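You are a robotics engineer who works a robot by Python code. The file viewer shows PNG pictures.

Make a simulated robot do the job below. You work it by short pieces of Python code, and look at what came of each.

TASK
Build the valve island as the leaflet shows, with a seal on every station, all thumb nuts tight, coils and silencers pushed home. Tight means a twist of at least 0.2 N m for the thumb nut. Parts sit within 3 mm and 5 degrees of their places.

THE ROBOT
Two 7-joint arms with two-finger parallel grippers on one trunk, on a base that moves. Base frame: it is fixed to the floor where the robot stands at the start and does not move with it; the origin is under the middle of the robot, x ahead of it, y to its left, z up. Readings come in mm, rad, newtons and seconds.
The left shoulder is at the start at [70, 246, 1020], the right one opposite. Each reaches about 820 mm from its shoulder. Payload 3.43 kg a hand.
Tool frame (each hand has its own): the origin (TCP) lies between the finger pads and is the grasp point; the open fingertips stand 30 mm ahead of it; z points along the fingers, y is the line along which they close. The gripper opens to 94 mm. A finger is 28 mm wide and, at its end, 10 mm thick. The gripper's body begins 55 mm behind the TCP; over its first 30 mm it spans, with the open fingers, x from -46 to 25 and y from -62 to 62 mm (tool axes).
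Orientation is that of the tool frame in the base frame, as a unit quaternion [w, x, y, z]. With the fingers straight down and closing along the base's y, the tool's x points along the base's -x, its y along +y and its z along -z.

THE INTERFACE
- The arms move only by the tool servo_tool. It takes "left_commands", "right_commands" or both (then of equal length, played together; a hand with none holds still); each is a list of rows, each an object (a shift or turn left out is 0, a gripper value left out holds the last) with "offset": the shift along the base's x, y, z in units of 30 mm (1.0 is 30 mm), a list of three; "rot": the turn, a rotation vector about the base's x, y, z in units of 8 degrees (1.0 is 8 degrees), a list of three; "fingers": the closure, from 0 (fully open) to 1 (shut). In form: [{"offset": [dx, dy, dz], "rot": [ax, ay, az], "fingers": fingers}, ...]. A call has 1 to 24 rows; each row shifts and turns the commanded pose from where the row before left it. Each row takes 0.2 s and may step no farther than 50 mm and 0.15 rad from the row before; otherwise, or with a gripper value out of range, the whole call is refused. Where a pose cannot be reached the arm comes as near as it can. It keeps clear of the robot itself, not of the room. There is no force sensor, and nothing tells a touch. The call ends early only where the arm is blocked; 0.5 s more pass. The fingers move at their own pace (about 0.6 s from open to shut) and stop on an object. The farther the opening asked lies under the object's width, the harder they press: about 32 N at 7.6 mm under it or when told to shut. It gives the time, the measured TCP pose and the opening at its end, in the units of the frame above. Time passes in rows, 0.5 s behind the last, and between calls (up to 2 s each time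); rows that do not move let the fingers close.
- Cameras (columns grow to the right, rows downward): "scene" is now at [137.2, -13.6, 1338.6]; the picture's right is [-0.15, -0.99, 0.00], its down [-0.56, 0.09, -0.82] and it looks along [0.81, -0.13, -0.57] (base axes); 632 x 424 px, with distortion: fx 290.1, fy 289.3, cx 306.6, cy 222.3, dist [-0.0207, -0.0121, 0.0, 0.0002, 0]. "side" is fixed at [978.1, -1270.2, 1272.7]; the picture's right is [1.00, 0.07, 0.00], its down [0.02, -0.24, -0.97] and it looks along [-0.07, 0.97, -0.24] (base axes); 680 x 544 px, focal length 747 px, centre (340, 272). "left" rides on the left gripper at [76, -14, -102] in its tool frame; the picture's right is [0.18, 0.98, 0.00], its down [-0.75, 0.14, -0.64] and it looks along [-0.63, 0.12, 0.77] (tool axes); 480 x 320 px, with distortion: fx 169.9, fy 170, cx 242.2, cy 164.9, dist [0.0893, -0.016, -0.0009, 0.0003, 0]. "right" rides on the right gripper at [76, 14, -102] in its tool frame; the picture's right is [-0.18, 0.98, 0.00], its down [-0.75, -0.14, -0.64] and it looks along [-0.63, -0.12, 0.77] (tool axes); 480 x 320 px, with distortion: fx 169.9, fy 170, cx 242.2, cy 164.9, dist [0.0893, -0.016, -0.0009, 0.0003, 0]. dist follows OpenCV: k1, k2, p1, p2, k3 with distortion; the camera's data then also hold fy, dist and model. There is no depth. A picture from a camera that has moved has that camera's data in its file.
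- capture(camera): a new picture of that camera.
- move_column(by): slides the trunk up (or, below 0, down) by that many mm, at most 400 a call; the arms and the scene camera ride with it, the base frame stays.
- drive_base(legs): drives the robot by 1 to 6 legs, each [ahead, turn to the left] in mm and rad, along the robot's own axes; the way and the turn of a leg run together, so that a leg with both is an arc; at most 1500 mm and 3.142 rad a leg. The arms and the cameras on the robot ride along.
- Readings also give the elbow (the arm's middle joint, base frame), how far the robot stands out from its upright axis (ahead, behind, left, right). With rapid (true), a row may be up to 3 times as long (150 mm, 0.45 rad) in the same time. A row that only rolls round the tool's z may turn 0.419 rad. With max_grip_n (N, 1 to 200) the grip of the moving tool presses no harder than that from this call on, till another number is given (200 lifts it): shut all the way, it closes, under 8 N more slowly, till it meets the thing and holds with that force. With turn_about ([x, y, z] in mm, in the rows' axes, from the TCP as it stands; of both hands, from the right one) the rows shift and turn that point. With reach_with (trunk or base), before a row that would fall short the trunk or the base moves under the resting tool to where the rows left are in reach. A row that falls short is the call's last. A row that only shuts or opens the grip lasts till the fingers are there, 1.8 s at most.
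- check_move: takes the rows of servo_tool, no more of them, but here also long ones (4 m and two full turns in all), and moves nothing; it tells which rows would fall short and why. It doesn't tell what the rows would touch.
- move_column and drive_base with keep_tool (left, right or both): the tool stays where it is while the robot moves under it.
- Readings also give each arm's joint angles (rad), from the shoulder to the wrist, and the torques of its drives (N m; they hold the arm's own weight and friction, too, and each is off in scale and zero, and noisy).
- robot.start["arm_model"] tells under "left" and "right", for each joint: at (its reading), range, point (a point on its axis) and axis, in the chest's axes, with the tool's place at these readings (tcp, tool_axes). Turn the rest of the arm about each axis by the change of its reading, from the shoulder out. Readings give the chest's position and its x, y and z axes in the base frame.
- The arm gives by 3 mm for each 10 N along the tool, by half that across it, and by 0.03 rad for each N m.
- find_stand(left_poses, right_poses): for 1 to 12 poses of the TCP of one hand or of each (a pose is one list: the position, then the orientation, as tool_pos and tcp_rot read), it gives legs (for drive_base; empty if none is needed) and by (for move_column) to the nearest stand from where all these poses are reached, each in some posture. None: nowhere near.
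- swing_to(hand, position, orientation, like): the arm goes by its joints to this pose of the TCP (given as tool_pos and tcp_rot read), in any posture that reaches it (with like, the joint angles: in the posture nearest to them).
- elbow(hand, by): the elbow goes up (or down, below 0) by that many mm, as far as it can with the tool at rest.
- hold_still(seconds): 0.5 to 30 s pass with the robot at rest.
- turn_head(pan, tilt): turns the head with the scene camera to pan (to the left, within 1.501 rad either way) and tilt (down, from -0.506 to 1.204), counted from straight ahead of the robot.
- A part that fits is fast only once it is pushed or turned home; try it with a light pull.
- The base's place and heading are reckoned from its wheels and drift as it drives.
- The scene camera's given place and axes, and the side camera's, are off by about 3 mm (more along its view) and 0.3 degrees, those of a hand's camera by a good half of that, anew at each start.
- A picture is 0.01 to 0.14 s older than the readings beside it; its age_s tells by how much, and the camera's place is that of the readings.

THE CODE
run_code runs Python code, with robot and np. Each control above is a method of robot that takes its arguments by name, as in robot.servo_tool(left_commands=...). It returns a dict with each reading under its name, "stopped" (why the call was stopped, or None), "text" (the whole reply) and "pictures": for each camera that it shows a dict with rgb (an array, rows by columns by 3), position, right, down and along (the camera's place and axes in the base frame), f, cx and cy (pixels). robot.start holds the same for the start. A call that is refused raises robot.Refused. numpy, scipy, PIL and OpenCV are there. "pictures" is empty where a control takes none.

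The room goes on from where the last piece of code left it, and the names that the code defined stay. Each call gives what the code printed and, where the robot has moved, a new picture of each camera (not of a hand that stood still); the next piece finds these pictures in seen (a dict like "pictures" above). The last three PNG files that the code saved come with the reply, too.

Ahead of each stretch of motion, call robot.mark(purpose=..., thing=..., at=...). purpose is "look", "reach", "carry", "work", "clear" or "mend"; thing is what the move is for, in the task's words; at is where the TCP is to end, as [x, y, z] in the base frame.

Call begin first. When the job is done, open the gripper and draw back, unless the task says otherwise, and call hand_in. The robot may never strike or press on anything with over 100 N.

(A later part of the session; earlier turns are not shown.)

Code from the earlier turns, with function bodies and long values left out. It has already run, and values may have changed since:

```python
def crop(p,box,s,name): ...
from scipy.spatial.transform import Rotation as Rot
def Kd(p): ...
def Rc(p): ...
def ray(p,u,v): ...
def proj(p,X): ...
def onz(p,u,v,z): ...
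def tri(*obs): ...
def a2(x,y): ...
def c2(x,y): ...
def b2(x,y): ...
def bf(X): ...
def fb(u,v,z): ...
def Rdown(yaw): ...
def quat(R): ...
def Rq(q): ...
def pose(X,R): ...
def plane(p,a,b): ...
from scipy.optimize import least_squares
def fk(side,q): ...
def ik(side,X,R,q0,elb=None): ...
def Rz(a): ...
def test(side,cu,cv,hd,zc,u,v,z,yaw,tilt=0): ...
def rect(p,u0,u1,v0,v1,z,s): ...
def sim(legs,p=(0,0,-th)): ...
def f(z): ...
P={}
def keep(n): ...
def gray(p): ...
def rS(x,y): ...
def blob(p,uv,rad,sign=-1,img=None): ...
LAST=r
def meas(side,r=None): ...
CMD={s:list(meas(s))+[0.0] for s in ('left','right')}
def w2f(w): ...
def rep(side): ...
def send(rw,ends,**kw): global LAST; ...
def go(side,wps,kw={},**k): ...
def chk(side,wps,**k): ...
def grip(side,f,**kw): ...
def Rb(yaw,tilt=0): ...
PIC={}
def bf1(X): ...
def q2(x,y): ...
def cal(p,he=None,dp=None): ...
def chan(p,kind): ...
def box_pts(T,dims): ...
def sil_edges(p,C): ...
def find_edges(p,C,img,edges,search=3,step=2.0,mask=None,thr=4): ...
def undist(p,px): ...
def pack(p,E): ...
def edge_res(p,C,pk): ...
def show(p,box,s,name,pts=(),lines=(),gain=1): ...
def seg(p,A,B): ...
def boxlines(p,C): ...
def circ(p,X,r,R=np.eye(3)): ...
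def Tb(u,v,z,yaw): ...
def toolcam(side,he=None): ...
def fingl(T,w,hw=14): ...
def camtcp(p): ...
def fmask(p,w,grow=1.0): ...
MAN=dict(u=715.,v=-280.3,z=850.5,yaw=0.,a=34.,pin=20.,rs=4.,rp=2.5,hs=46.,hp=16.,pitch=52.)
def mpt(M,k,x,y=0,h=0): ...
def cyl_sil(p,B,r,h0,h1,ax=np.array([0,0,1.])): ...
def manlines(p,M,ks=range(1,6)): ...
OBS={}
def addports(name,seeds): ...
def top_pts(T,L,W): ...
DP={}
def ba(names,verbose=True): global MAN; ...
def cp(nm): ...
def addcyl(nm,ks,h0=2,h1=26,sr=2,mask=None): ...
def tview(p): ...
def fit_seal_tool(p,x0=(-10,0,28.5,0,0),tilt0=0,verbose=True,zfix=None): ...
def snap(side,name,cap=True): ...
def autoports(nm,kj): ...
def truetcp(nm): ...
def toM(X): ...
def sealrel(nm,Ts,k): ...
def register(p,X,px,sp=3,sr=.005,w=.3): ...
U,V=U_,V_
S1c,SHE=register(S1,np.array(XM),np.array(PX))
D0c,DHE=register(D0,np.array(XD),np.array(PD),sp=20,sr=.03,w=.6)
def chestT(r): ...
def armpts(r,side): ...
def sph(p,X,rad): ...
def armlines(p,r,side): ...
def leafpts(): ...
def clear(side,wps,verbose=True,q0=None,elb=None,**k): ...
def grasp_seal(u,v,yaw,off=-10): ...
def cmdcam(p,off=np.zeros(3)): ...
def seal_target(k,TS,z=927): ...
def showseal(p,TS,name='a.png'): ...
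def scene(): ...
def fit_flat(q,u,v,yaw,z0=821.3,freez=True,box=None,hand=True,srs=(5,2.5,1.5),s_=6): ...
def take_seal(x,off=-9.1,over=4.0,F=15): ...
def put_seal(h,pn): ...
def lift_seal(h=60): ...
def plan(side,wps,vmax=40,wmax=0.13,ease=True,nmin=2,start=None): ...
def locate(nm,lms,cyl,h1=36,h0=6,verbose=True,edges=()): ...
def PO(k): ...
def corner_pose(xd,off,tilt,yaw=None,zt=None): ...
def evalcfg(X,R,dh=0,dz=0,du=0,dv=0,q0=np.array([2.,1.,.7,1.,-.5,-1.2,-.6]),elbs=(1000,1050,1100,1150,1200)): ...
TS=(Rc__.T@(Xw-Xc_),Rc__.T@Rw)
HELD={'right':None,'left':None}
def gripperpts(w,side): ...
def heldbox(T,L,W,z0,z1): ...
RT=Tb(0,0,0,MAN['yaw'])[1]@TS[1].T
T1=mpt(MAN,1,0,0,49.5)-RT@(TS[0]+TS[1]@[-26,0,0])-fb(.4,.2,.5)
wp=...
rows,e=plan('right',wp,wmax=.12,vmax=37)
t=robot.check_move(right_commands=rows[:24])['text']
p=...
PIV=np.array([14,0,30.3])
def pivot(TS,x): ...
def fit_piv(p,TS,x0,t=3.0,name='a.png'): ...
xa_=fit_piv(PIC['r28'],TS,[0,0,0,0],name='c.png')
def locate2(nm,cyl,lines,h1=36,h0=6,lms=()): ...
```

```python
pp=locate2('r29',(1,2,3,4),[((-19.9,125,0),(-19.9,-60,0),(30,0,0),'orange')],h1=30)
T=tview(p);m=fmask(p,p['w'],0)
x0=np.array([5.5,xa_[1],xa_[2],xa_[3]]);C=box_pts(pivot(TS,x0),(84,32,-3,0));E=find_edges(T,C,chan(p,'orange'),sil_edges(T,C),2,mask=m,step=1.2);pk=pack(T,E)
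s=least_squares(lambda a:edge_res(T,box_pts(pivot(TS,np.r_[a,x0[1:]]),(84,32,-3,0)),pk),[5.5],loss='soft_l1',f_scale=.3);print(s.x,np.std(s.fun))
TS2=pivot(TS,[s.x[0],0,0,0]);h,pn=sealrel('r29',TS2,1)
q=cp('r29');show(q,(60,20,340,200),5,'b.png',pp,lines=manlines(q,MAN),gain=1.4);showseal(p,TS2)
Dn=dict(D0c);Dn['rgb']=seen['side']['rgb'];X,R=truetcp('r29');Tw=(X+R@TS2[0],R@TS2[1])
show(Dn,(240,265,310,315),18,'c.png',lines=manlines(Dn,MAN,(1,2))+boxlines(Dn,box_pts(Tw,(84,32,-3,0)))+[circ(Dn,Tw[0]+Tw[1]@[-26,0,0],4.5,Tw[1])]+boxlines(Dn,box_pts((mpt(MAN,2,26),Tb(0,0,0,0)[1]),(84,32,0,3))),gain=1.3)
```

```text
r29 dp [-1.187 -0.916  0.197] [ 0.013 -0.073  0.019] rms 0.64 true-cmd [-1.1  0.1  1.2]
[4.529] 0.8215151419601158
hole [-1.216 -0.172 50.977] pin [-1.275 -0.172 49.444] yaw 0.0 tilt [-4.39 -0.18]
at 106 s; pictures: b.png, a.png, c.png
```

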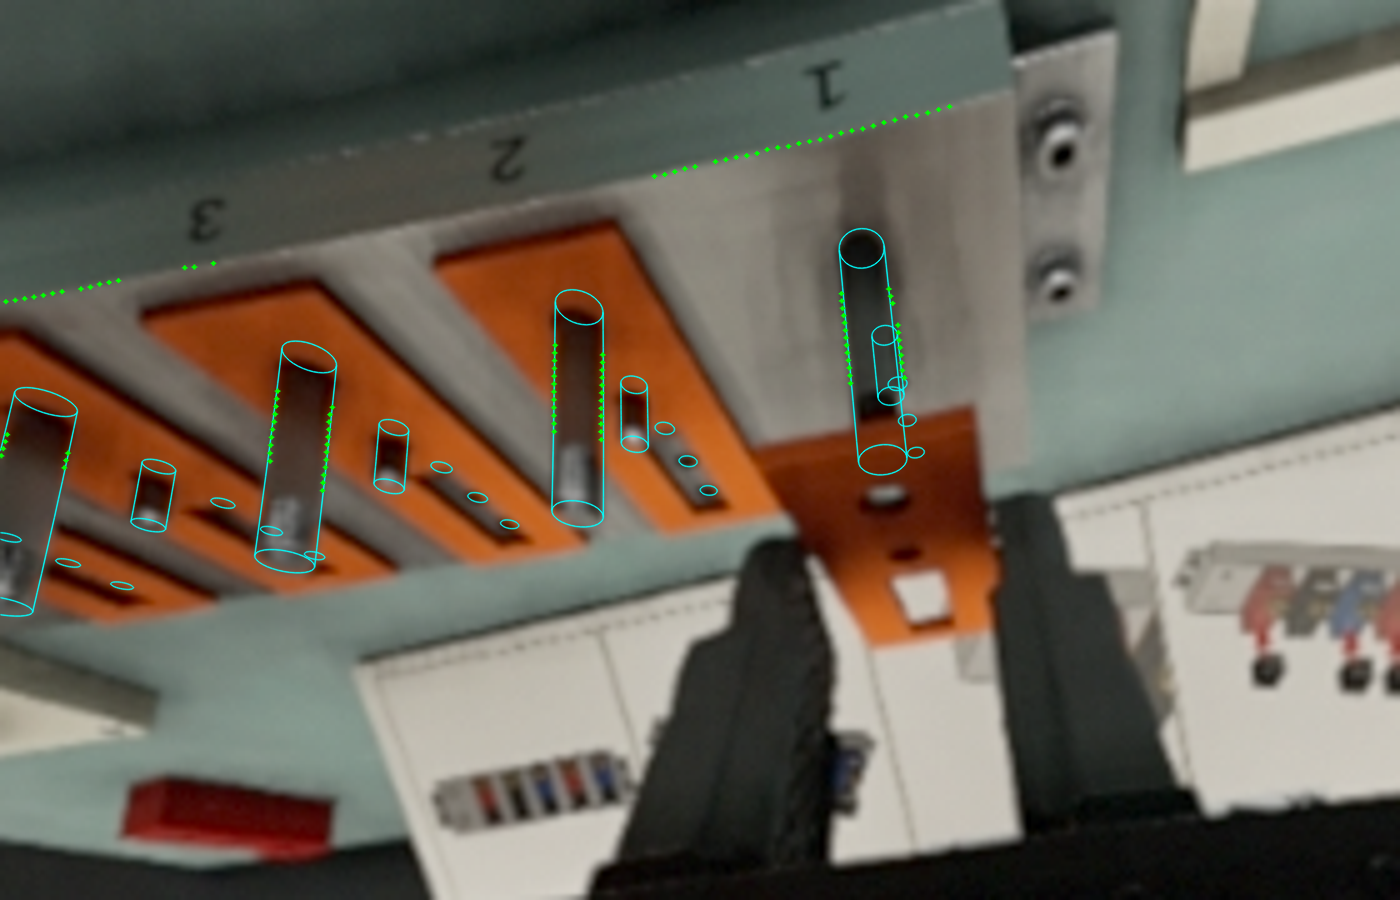

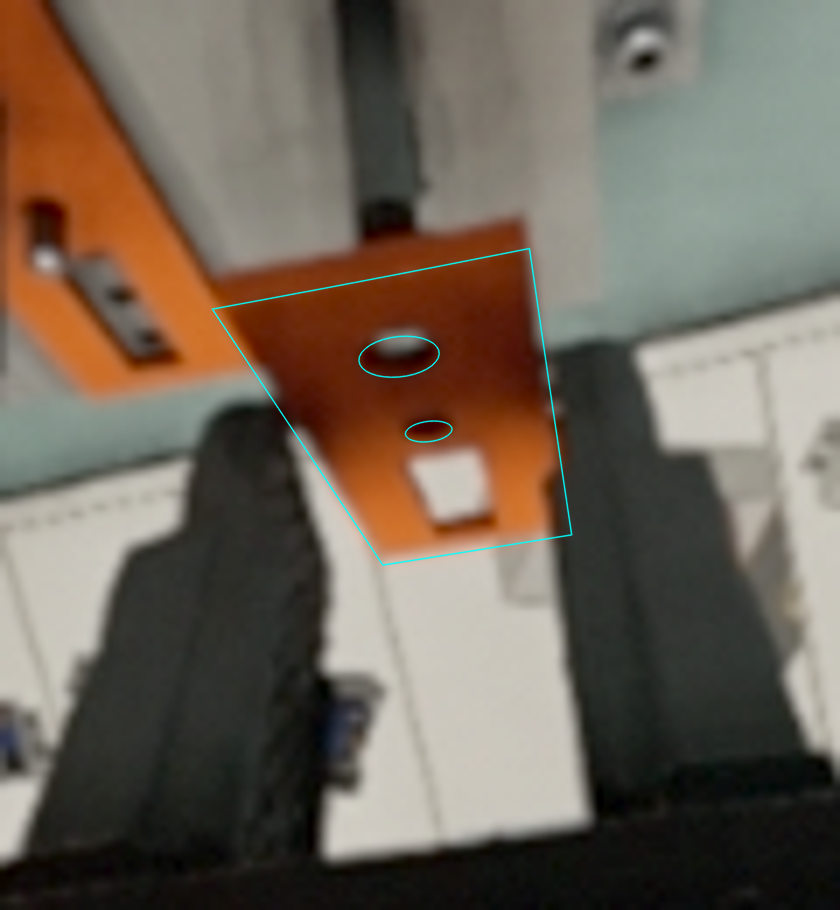

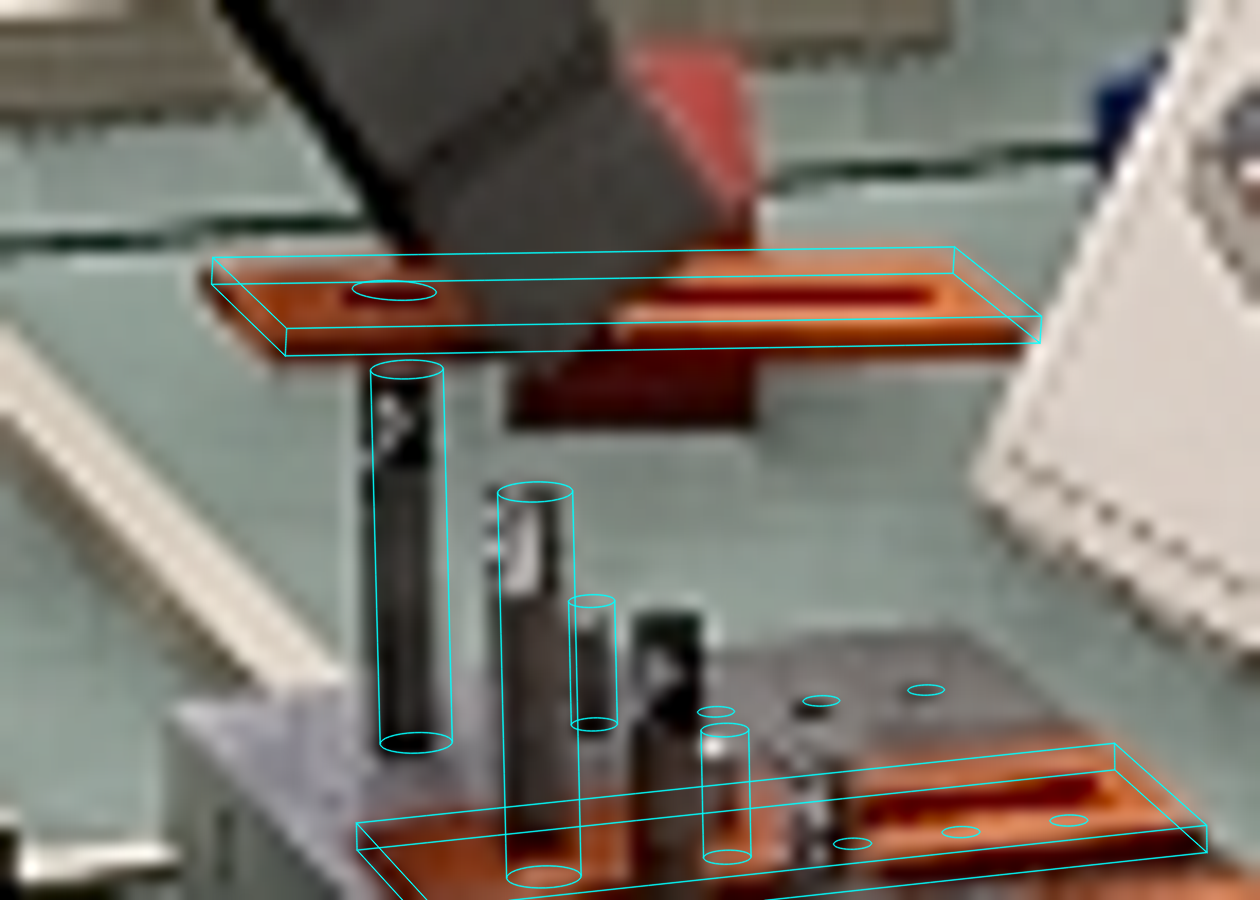

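```python
X0=CMD['right'][0].copy();d=fb(1.05,.15,0)
steps=[2,3,3,3,4,4]
rows=[dict(offset=((d if i==0 else 0*d)/30-[0,0,s_/30]).tolist(),fingers=1.0) for i,s_ in enumerate(steps)]
send({'right':rows},{'right':[X0+d-[0,0,sum(steps)],CMD['right'][1],1.0]})
p=snap('right','r30');showseal(p,TS2);crop(seen['side'],(235,255,315,325),14,'b.png')
```

```text
right t 107.4 uvz [ 720.6 -174.9  911.8] err [0.3 1.9 1.8] rot err [-0.27 -0.3   0.25] w 31.4 q [ 2.21 -0.13  0.92  1.79 -1.05 -1.4   2.74] elb [ 714. -415. 1283.] stop None
at 107 s; pictures: scene, right, side, a.png, b.png
```

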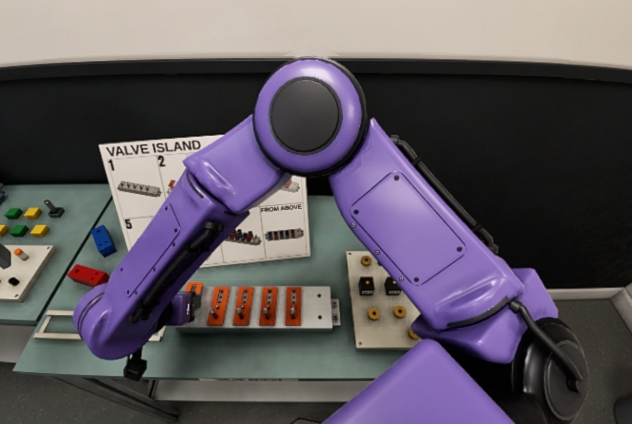

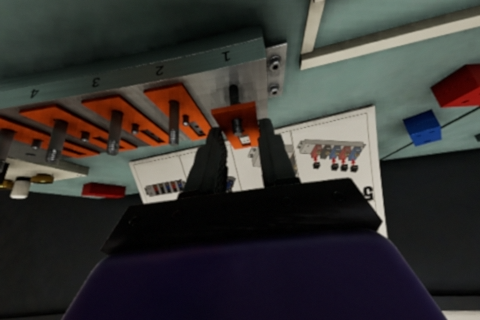

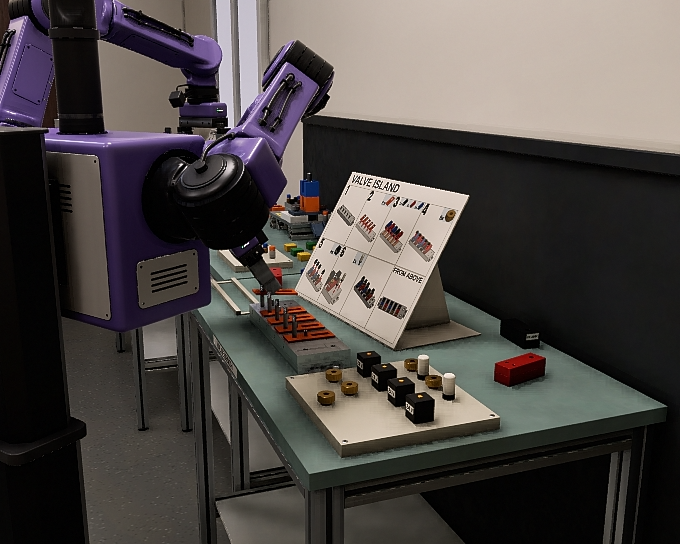

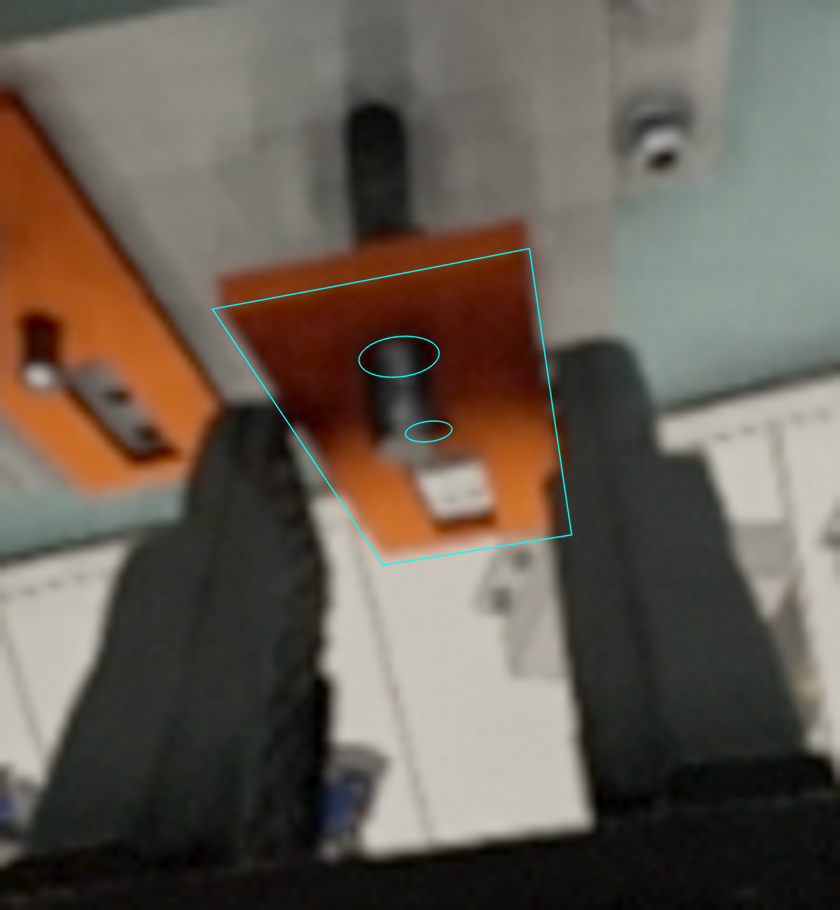

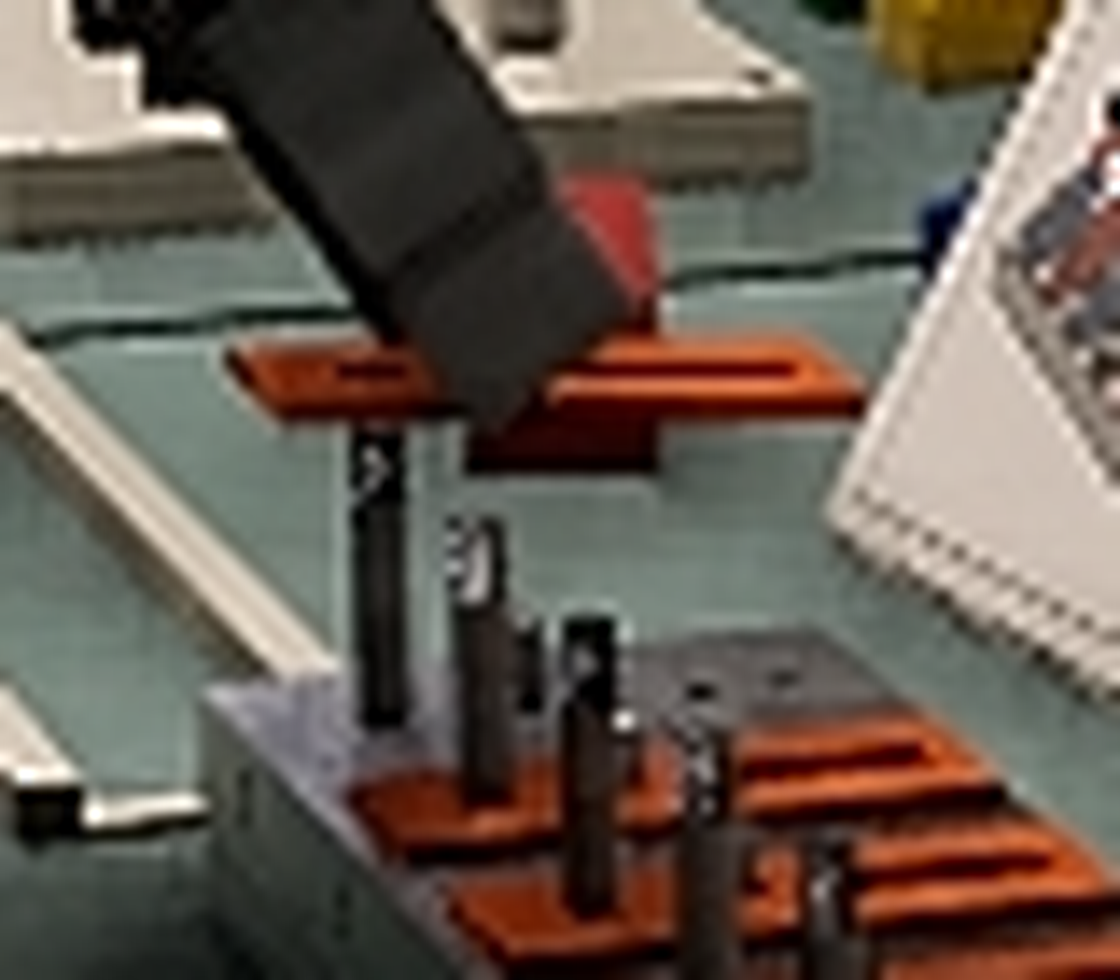

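```python
X0=CMD['right'][0].copy()
steps=[4,5,5,4,4,3]
rows=[dict(offset=[0,0,-s_/30],fingers=1.0) for s_ in steps]+[dict(offset=[0,0,0]),dict(fingers=w2f(41))]
send({'right':rows},{'right':[X0-[0,0,sum(steps)],CMD['right'][1],w2f(41)]});HELD['right']=None
p=snap('right','r31');showseal(p,TS2)
def fit_box(views,x,dims,kind,free=(0,1,3),srs=(4,2,1.5),name='b.png',freedims=False,thr=4,box=None,s_=5):
    """x: u,v,ztop,yaw"""
    x=np.array(x,float);dims=np.array(dims,float);free=list(free)
    def un(y):
        xx=x.copy();xx[free]=y[:len(free)];dd=y[len(free):] if freedims else dims
        return box_pts(Tb(*xx),(dd[0],dd[1],-dd[2],0))
    y=np.r_[x[free],dims if freedims else []]
    for sr in srs:
        C=un(y);EE=[(q,find_edges(q,C,chan(q,kind),sil_edges(q,C),sr,mask=fmask(q,q['w']) if 'tcp' in q else None,thr=thr)) for q in views];PK=[(q,pack(q,E)) for q,E in EE if len(E)]
        s=least_squares(lambda y:np.concatenate([edge_res(q,un(y),k) for q,k in PK]),y,loss='soft_l1',f_scale=.3);y=s.x
    print('box',y,np.std(s.fun).round(2),len(s.fun));x[free]=y[:len(free)];C=un(y);q=EE[0][0];px=proj(q,C)
    box=box or tuple(int(a) for a in (max(0,px[:,0].min()-15),max(0,px[:,1].min()-15),min(q['rgb'].shape[1],px[:,0].max()+15),min(q['rgb'].shape[0],px[:,1].max()+15)))
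    show(q,box,min(12,900/max(box[2]-box[0],box[3]-box[1])),name,[e[2] for e in EE[0][1]],boxlines(q,C),1.8)
    return x
xr=fit_box([cmdcam(PIC[n]) for n in ('r21','r17')],[1019,-600,847.5,-165.5+360],(84,30,30),'red',free=(0,1,2,3),freedims=True,srs=(6,4,2,1.5))
xk=fit_box([cmdcam(PIC[n]) for n in ('r17','r25')],[1120.5,-452,847.5,87.3],(84,30,30),'dark',name='c.png',thr=3)
```

```text
right t 109.3 uvz [ 721.  -175.5  886.3] err [0.7 1.3 1.3] rot err [-0.11 -0.38  0.17] w 41.4 q [ 2.16 -0.16  0.88  1.77 -1.11 -1.36  2.76] elb [ 715. -409. 1270.] stop None
Traceback (most recent call last):
  File "code64", line 21, in <module>
    xr=fit_box([cmdcam(PIC[n]) for n in ('r21','r17')],[1019,-600,847.5,-165.5+360],(84,30,30),'red',free=(0,1,2,3),freedims=True,srs=(6,4,2,1.5))
  File "code64", line 15, in fit_box
    C=un(y);EE=[(q,find_edges(q,C,chan(q,kind),sil_edges(q,C),sr,mask=fmask(q,q['w']) if 'tcp' in q else None,thr=thr)) for q in views];PK=[(q,pack(q,E)) for q,E in EE if len(E)]
                   ~~~~~~~~~~^^^^^^^^^^^^^^^^^^^^^^^^^^^^^^^^^^^^^^^^^^^^^^^^^^^^^^^^^^^^^^^^^^^^^^^^^^^^^^^^^^^^^^^^^
  File "code16", line 27, in find_edges
    for t in np.linspace(0,1,n+1)[1:-1]:
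             ~~~~~~~~~~~^^^^^^^^^
numpy._core._exceptions._ArrayMemoryError: Unable to allocate 2.26 TiB for an array with shape (310140947762,) and data type float64
at 109 s; pictures: scene, right, side, a.png
```

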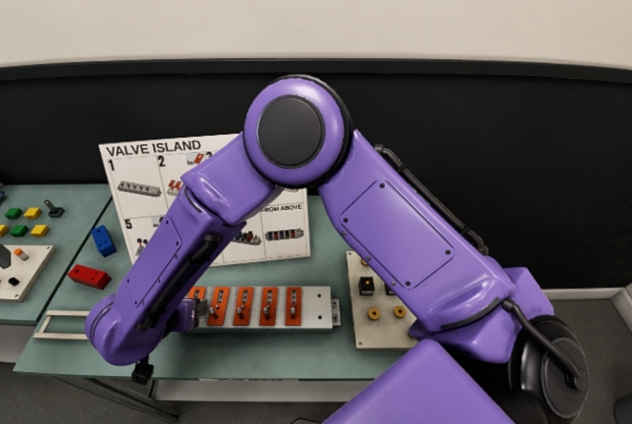

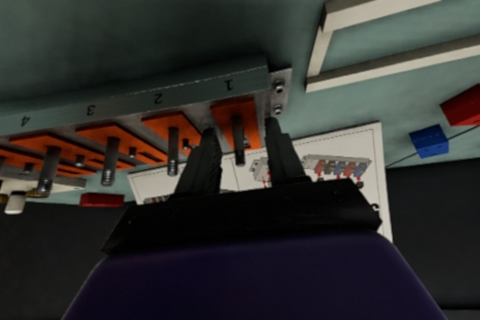

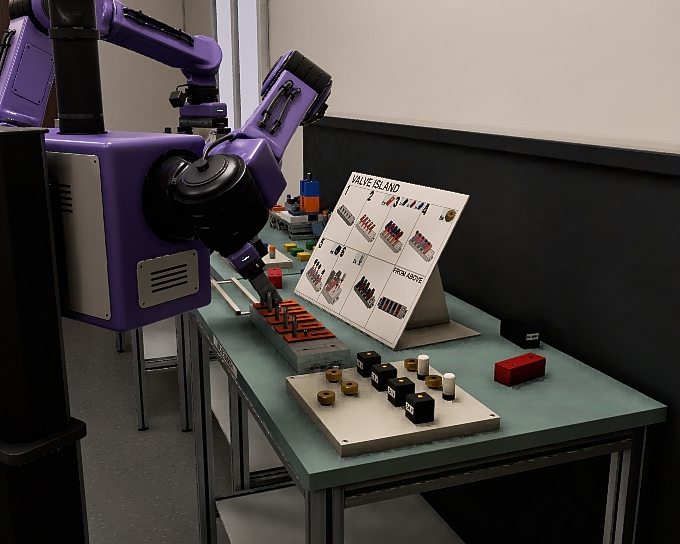

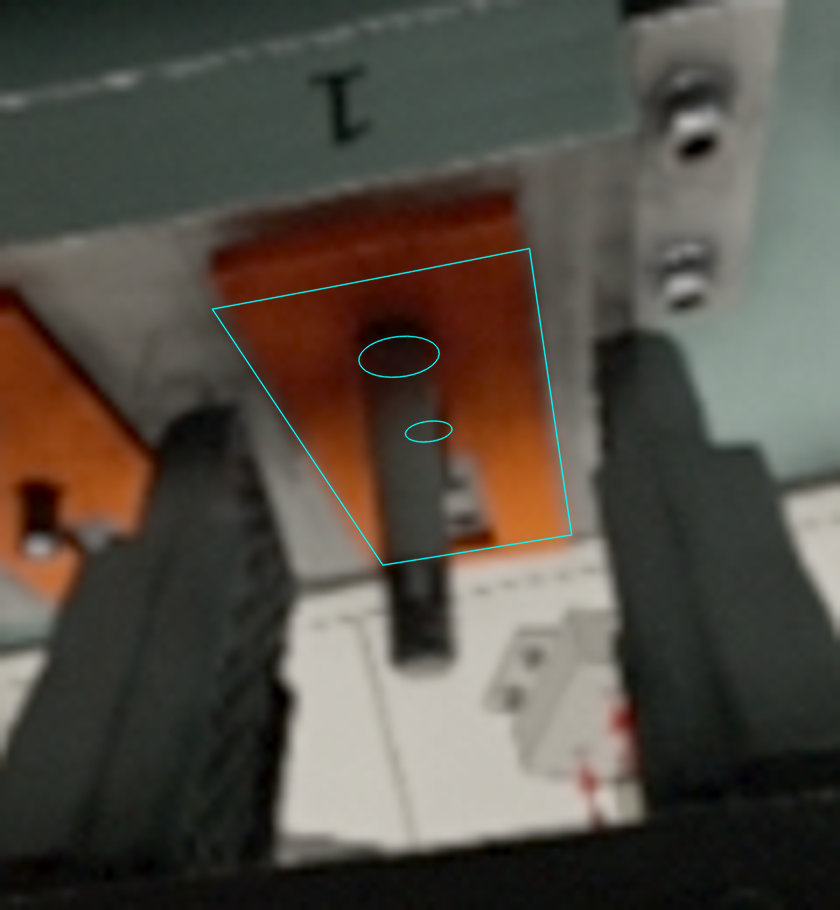

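```python
FE=((-20.1,125,0),(-20.1,-60,0),(30,0,0),'orange')
pp=locate2('r31',(1,2,3),[FE],h1=30);q=cp('r31');RM=Tb(0,0,0,MAN['yaw'])[1]
show(q,(110,70,290,180),8,'a.png',lines=sum([boxlines(q,box_pts((mpt(MAN,k,26),RM),(84,32,0,3))) for k in (1,2)],[]),gain=1.6)
xr=fit_box([cmdcam(PIC[n]) for n in ('r21','r22')],[1019,-600,847.5,194.5],(84,30,30),'red',free=(0,1,3),srs=(6,4,2,1.5))
xk=fit_box([cmdcam(PIC[n]) for n in ('r17','r25')],[1120.5,-452,847.5,87.3],(84,30,30),'dark',name='c.png',thr=3)
```

```text
r31 dp [-1.312 -1.639 -0.065] [ 0.019 -0.012  0.018] rms 0.51 true-cmd [-0.8  0.7  0.5]
box [1026.855 -597.799  194.894] 0.5 137
box [1121.378 -451.064   87.245] 0.45 185
at 109 s; pictures: a.png, b.png, c.png
```

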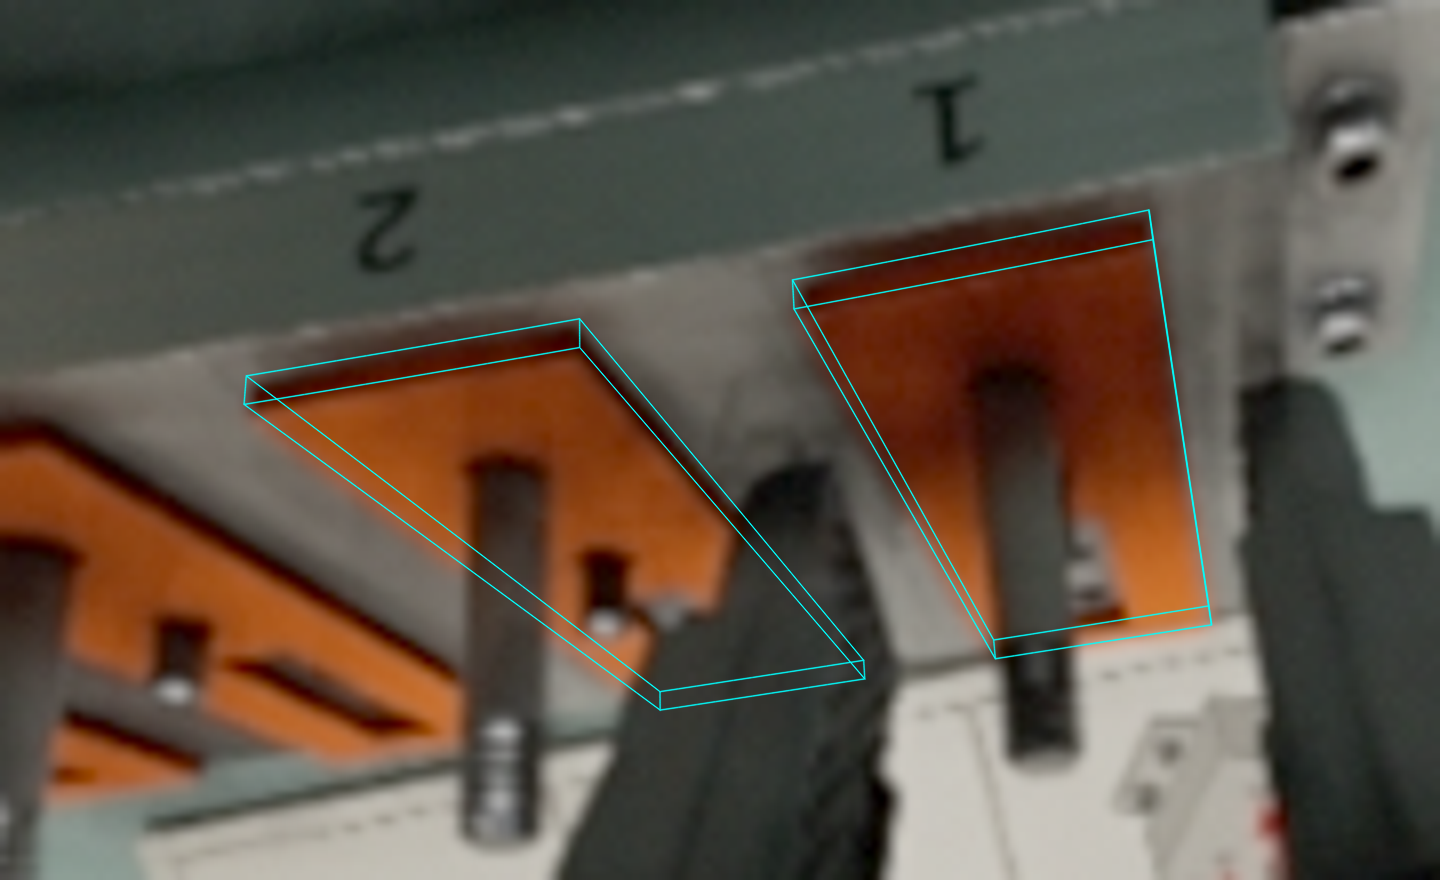

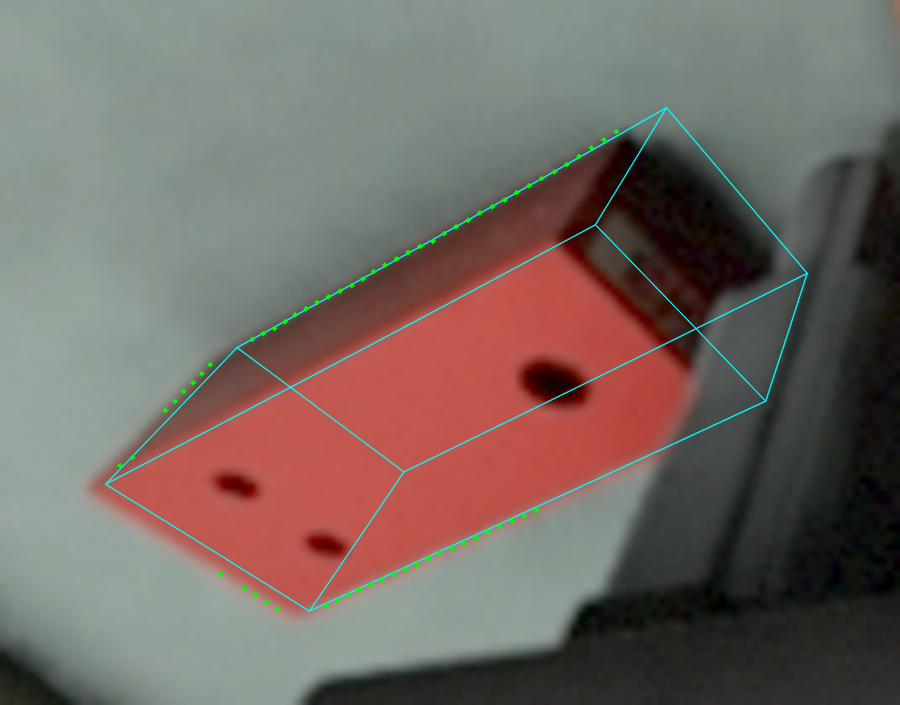

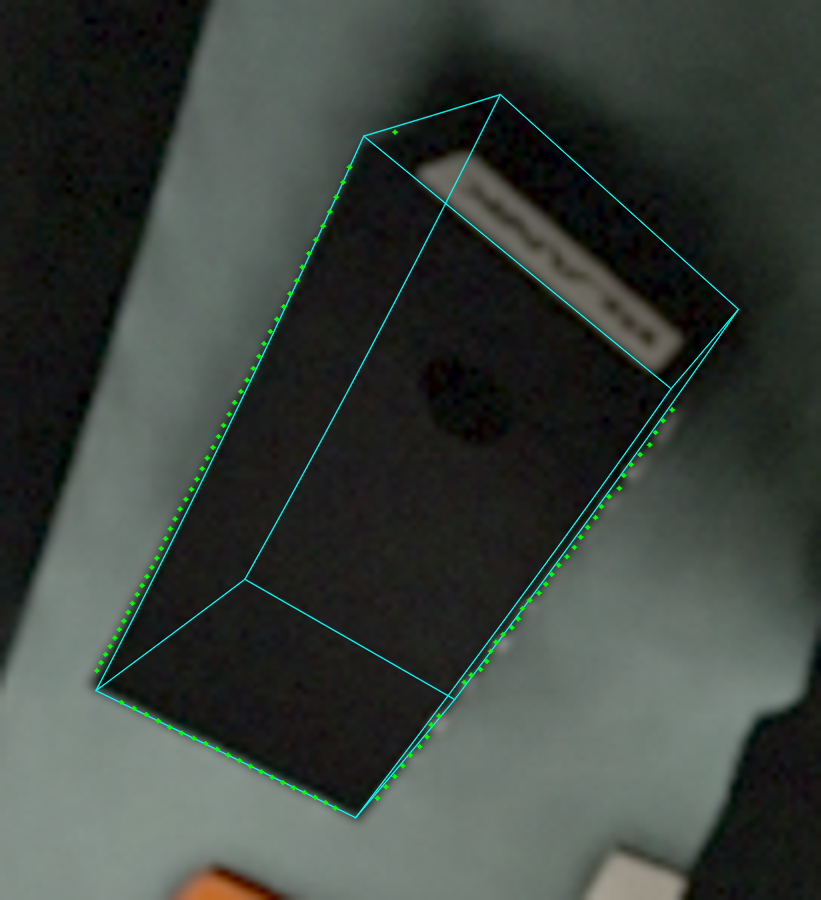

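```python
A=cmdcam(PIC['r21']);B=cmdcam(PIC['r17']);t3=lambda x:np.array(x)/3-.5
pts={}
for n,a,b in [('stud',(493,486),(1165,35)),('c1',(351,531),(1302,228)),('c2',(392,558),(1393,147)),('far',(288,533),(1303,307)),('near',(497,423),(1017,97)),('nearbot',(526,377),(958,92))]:
    a=t3(a);b=t3(b)
    if n in('stud','c1','c2'): a=blob(A,a,7 if n=='stud' else 4,img=chan(A,'red'))[0]
    X,e=tri((A,*a),(B,*b));pts[n]=X;print(n,bf1(X),e)
print(np.linalg.norm(pts['far']-pts['near']),np.linalg.norm(pts['c1']-pts['c2']),np.linalg.norm((pts['c1']+pts['c2'])/2-pts['stud']))
xr=fit_box([cmdcam(PIC[n]) for n in ('r21','r22')],[1020,-600,847.5,194.8],(81,30,30),'red',free=(0,1,2,3),freedims=True,srs=(3,2,1.5),thr=2.5)
```

```text
stud [1041.1 -597.7  839.7] [0.3, 0.3]
c1 [ 986.9 -604.8  838.2] [0.0, 0.0]
c2 [ 991.1 -618.9  838.5] [0.2, 0.2]
far [ 966.2 -601.1  837.1] [0.3, 0.3]
near [1051.4 -579.1  836.3] [0.0, 0.0]
nearbot [1053.9 -576.9  813.4] [0.2, 0.2]
87.9507813688523 14.64485009641381 53.9857269460138
box [ 60160.664  14158.504    869.988    194.004 121899.553     13.051     56.101] 0.34 20
at 109 s; pictures: b.png
```

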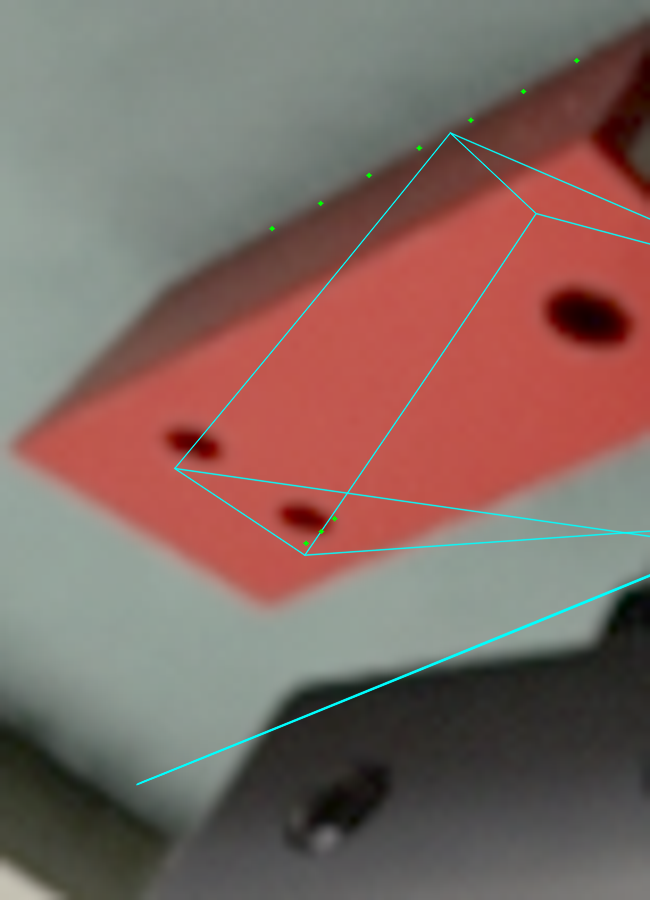

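```python
for z_ in (845,847.5):
    for n,a in [('stud',(493,486)),('c1',(351,531)),('c2',(392,558)),('far',(288,533)),('far2',(378,590)),('near',(497,423))]: pts[n]=onz(A,*t3(a),z_)
    print(z_,{k:bf1(v)[:2].tolist() for k,v in pts.items()},np.linalg.norm(pts['far']-pts['near']),np.linalg.norm(pts['far']-pts['far2']),np.linalg.norm(pts['c1']-pts['c2']),np.linalg.norm((pts['c1']+pts['c2'])/2-pts['stud']))
print(bf1(onz(A,*t3((526,377)),818)))
Sn=dict(S1c);Sn['rgb']=P['p1']['scene']['rgb']
c=(pts['far2']+pts['near'])/2
xr=fit_box([Sn],[c@U,c@V,847.5,194.5],(84,30,30),'red',free=(0,1,3),srs=(2,1.5),thr=2.5)
```

```text
845 {'stud': [1044.8, -593.8], 'c1': [994.9, -599.7], 'c2': [998.7, -613.2], 'far': [977.2, -596.0], 'near': [1057.1, -574.9], 'nearbot': [1053.9, -576.9], 'far2': [984.4, -625.8]} 82.65739399433461 30.637895909710974 13.961065170770548 49.615015558358486
847.5 {'stud': [1046.7, -592.2], 'c1': [997.9, -598.0], 'c2': [1001.6, -611.1], 'far': [980.5, -594.3], 'near': [1058.8, -573.7], 'nearbot': [1053.9, -576.9], 'far2': [987.6, -623.5]} 80.90007925471048 29.98652736938529 13.66424979322372 48.56018919698833
[1056.5 -575.2  818. ]
box [1021.665 -602.597  195.195] 0.23 22
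at 109 s; pictures: b.png
```

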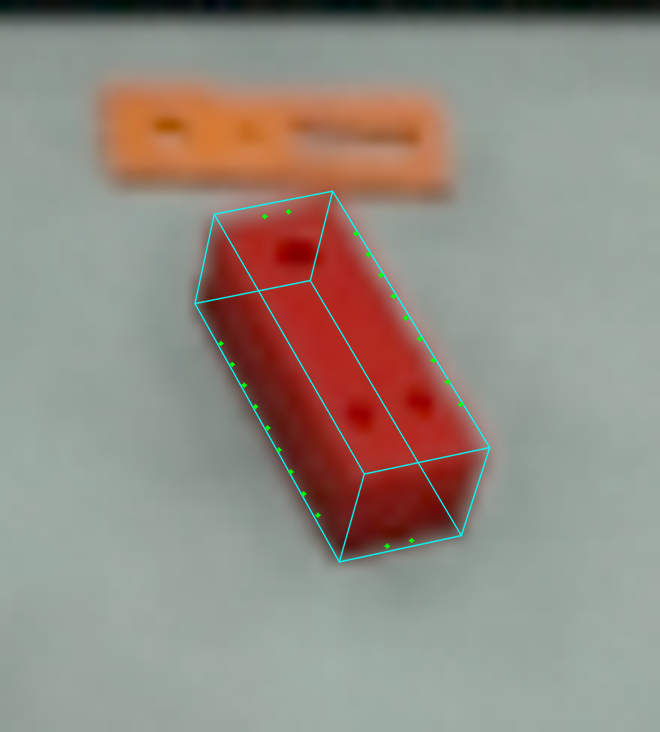

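```python
X0=CMD['right'][0].copy()
Gk=grasp_seal(xk[0]-2.5,xk[1],xk[3],-9)
wp=[(X0+[0,0,45],None,None),(fb(800,-340,960),Rb(18,-10),w2f(46)),(fb(930,-510,955),Rb(45),None),(Gk+fb(-35,-35,925),Rb(80),None),(Gk+[0,0,895],Rb(xk[3]),None,22)]
clear('right',wp,wmax=.14,vmax=42);clear('right',wp+[(Gk+[0,0,857],None,None,15)],wmax=.14,vmax=42);chk('right',wp,wmax=.14,vmax=42)
```

```text
n 21 grip/wrist/forearm-leaflet, wall: [34. 51. 54.  6.] at [14 20 20 20] ik err 0.0 q [ 1.76  0.79  1.01  0.91 -0.73 -1.58 -0.41] elb [ 840. -634. 1155.]
n 24 grip/wrist/forearm-leaflet, wall: [34. 51. 53.  6.] at [14 19 20 19] ik err 0.0 q [ 1.68  0.77  1.01  0.88 -0.75 -1.5  -0.46] elb [ 841. -626. 1138.]
21 every row is in reach
at 109 s; pictures: scene, side
```

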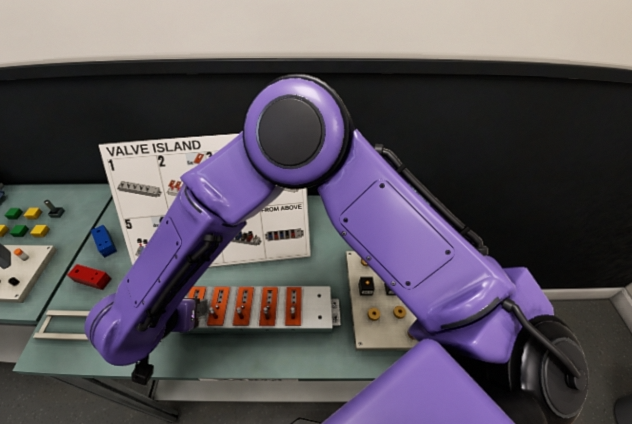

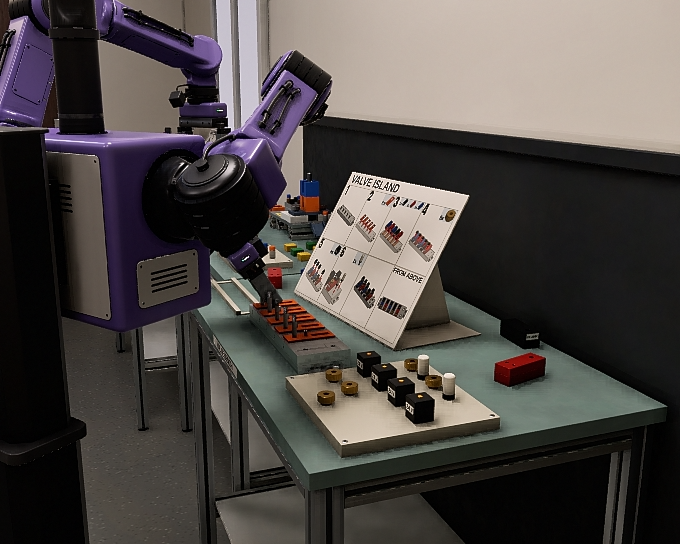

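```python
Gk=grasp_seal(xk[0]-4.5,xk[1],xk[3],-9)
wp=[(X0+[0,0,45],None,None),(fb(800,-340,960),Rb(18,-10),w2f(49)),(fb(930,-510,955),Rb(45),None),(Gk+fb(-35,-35,925),Rb(82),None),(Gk+[0,0,893],Rb(xk[3]),None,22),(Gk+[0,0,857.5],None,None,16)]
clear('right',wp,wmax=.145,vmax=44)
robot.mark(purpose='reach',thing='blanking valve',at=(Gk+[0,0,857.5]).tolist())
go('right',wp,wmax=.145,vmax=44);print(LAST['right_joint torques'])
p=snap('right','r32');q=cmdcam(p)
show(q,(160,50,320,210),6,'a.png',lines=boxlines(q,box_pts(Tb(xk[0],xk[1],846,xk[3]),(84,30,-28,0))),gain=2.5)
```

```text
n 25 grip/wrist/forearm-leaflet, wall: [33. 49. 52.  8.] at [14 20 21 21] ik err 0.0 q [ 1.69  0.77  1.01  0.9  -0.75 -1.5  -0.45] elb [ 841. -629. 1140.]
right t 115.5 uvz [1116.7 -457.6  858.4] err [0.2 2.4 0.9] rot err [-0.04 -0.25 -0.23] w 49.1 q [ 1.72  0.76  0.93  0.9  -0.71 -1.47 -0.46] elb [ 841. -626. 1145.] stop None
[16.2, -1.77, 5.43, -3.0, -0.09, -0.01, -0.05]
at 115 s; pictures: scene, right, side, a.png
```

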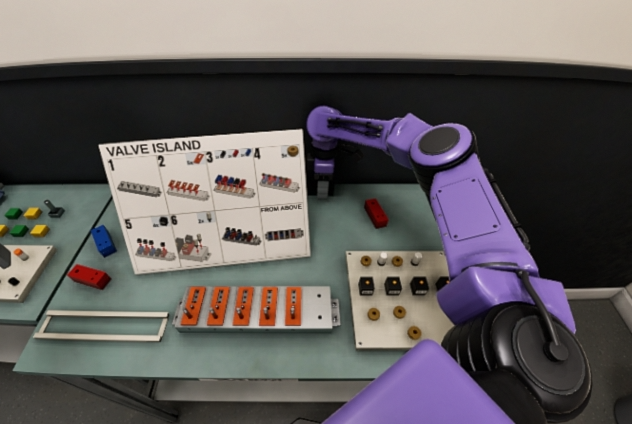

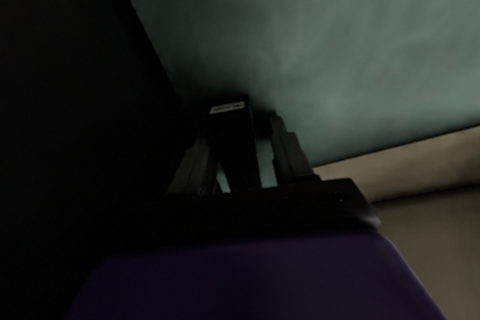

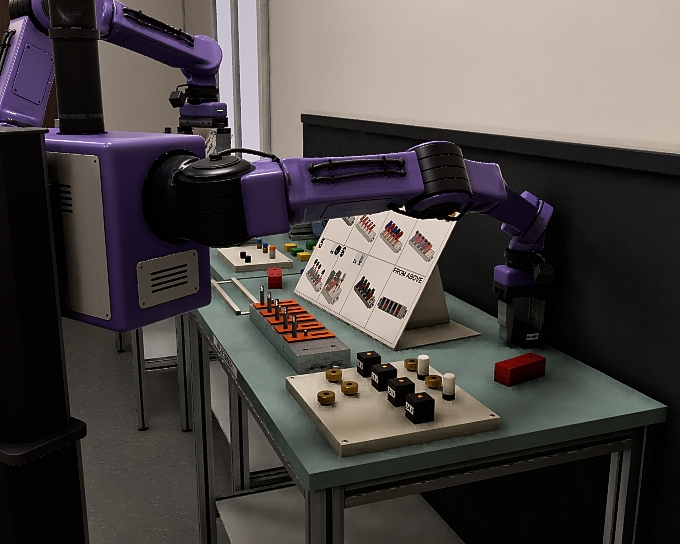

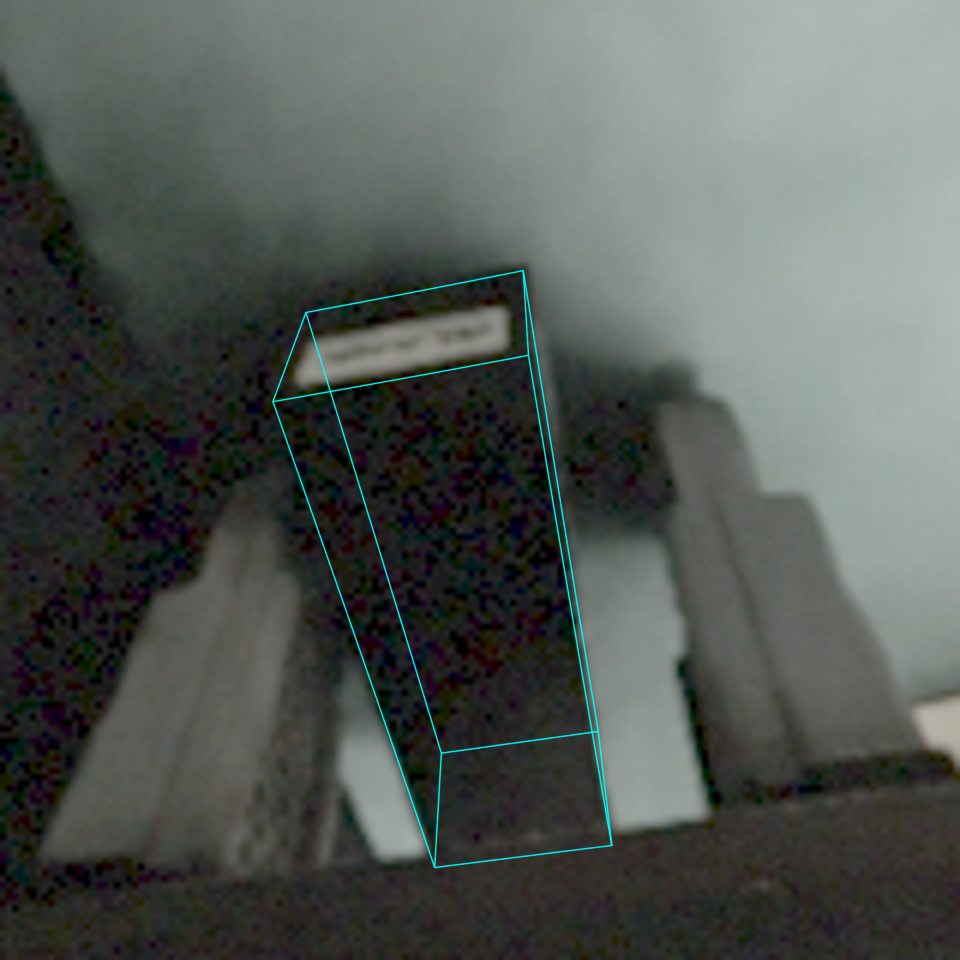

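```python
grip('right',1.0,max_grip_n=25)
assert 26<LAST['right_grip_width']<34
p=snap('right','r33')
DV=(84,30,28)
TV=(np.array([-8.,0.2,12.]),np.diag([-1.,1,-1]))   # centre of the top face in the tool frame
HELD['right']=heldbox(TV,84,30,-28,0)
def valve_target(k,TV,hbot=49.5):
    R=RM@TV[1].T
    return mpt(MAN,k,0,0,hbot)-R@(TV[0]+TV[1]@[-26,0,-DV[2]])-fb(.5,.1,.5),R
T1,RT=valve_target(4,TV);print(bf1(T1))
X0=CMD['right'][0].copy()
wp=[(X0+fb(-2,0,22),None,None,12),(X0+fb(-35,-40,70),Rb(80),None,30),(fb(930,-515,965),Rb(42),None),(T1+fb(14,-14,16),Rb(4),None),(T1,RT,None,20)]
clear('right',wp,wmax=.13,vmax=38)
robot.mark(purpose='carry',thing='blanking valve',at=(T1-[0,0,46.5]).tolist())
go('right',wp,wmax=.13,vmax=38)
p=snap('right','r34');T=tview(p)
show(T,(170,60,310,200),7,'a.png',lines=boxlines(T,box_pts(TV,(84,30,-28,0))),gain=2.2)
```

```text
right t 116.3 uvz [1116.5 -457.6  858.8] err [0.1 2.5 1.3] rot err [-0.04 -0.25 -0.16] w 31.9 q [ 1.7   0.77  0.99  0.9  -0.74 -1.49 -0.45] elb [ 843. -628. 1142.] stop None
[ 731.9 -332.8  937.8]
n 19 grip/wrist/forearm-leaflet, wall: [39. 48. 52.  9.] at [6 2 1 0] ik err 0.0 q [ 2.24  0.69  0.91  2.25 -0.89 -1.33  2.29] elb [ 810. -630. 1263.]
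right t 120.5 uvz [ 732.6 -331.7  938.6] err [0.7 1.1 0.8] rot err [-0.2  -0.16  0.01] w 31.9 q [ 2.3   0.65  0.86  2.25 -0.86 -1.28  2.26] elb [ 800. -623. 1276.] stop None
at 121 s; pictures: scene, right, side, a.png
```

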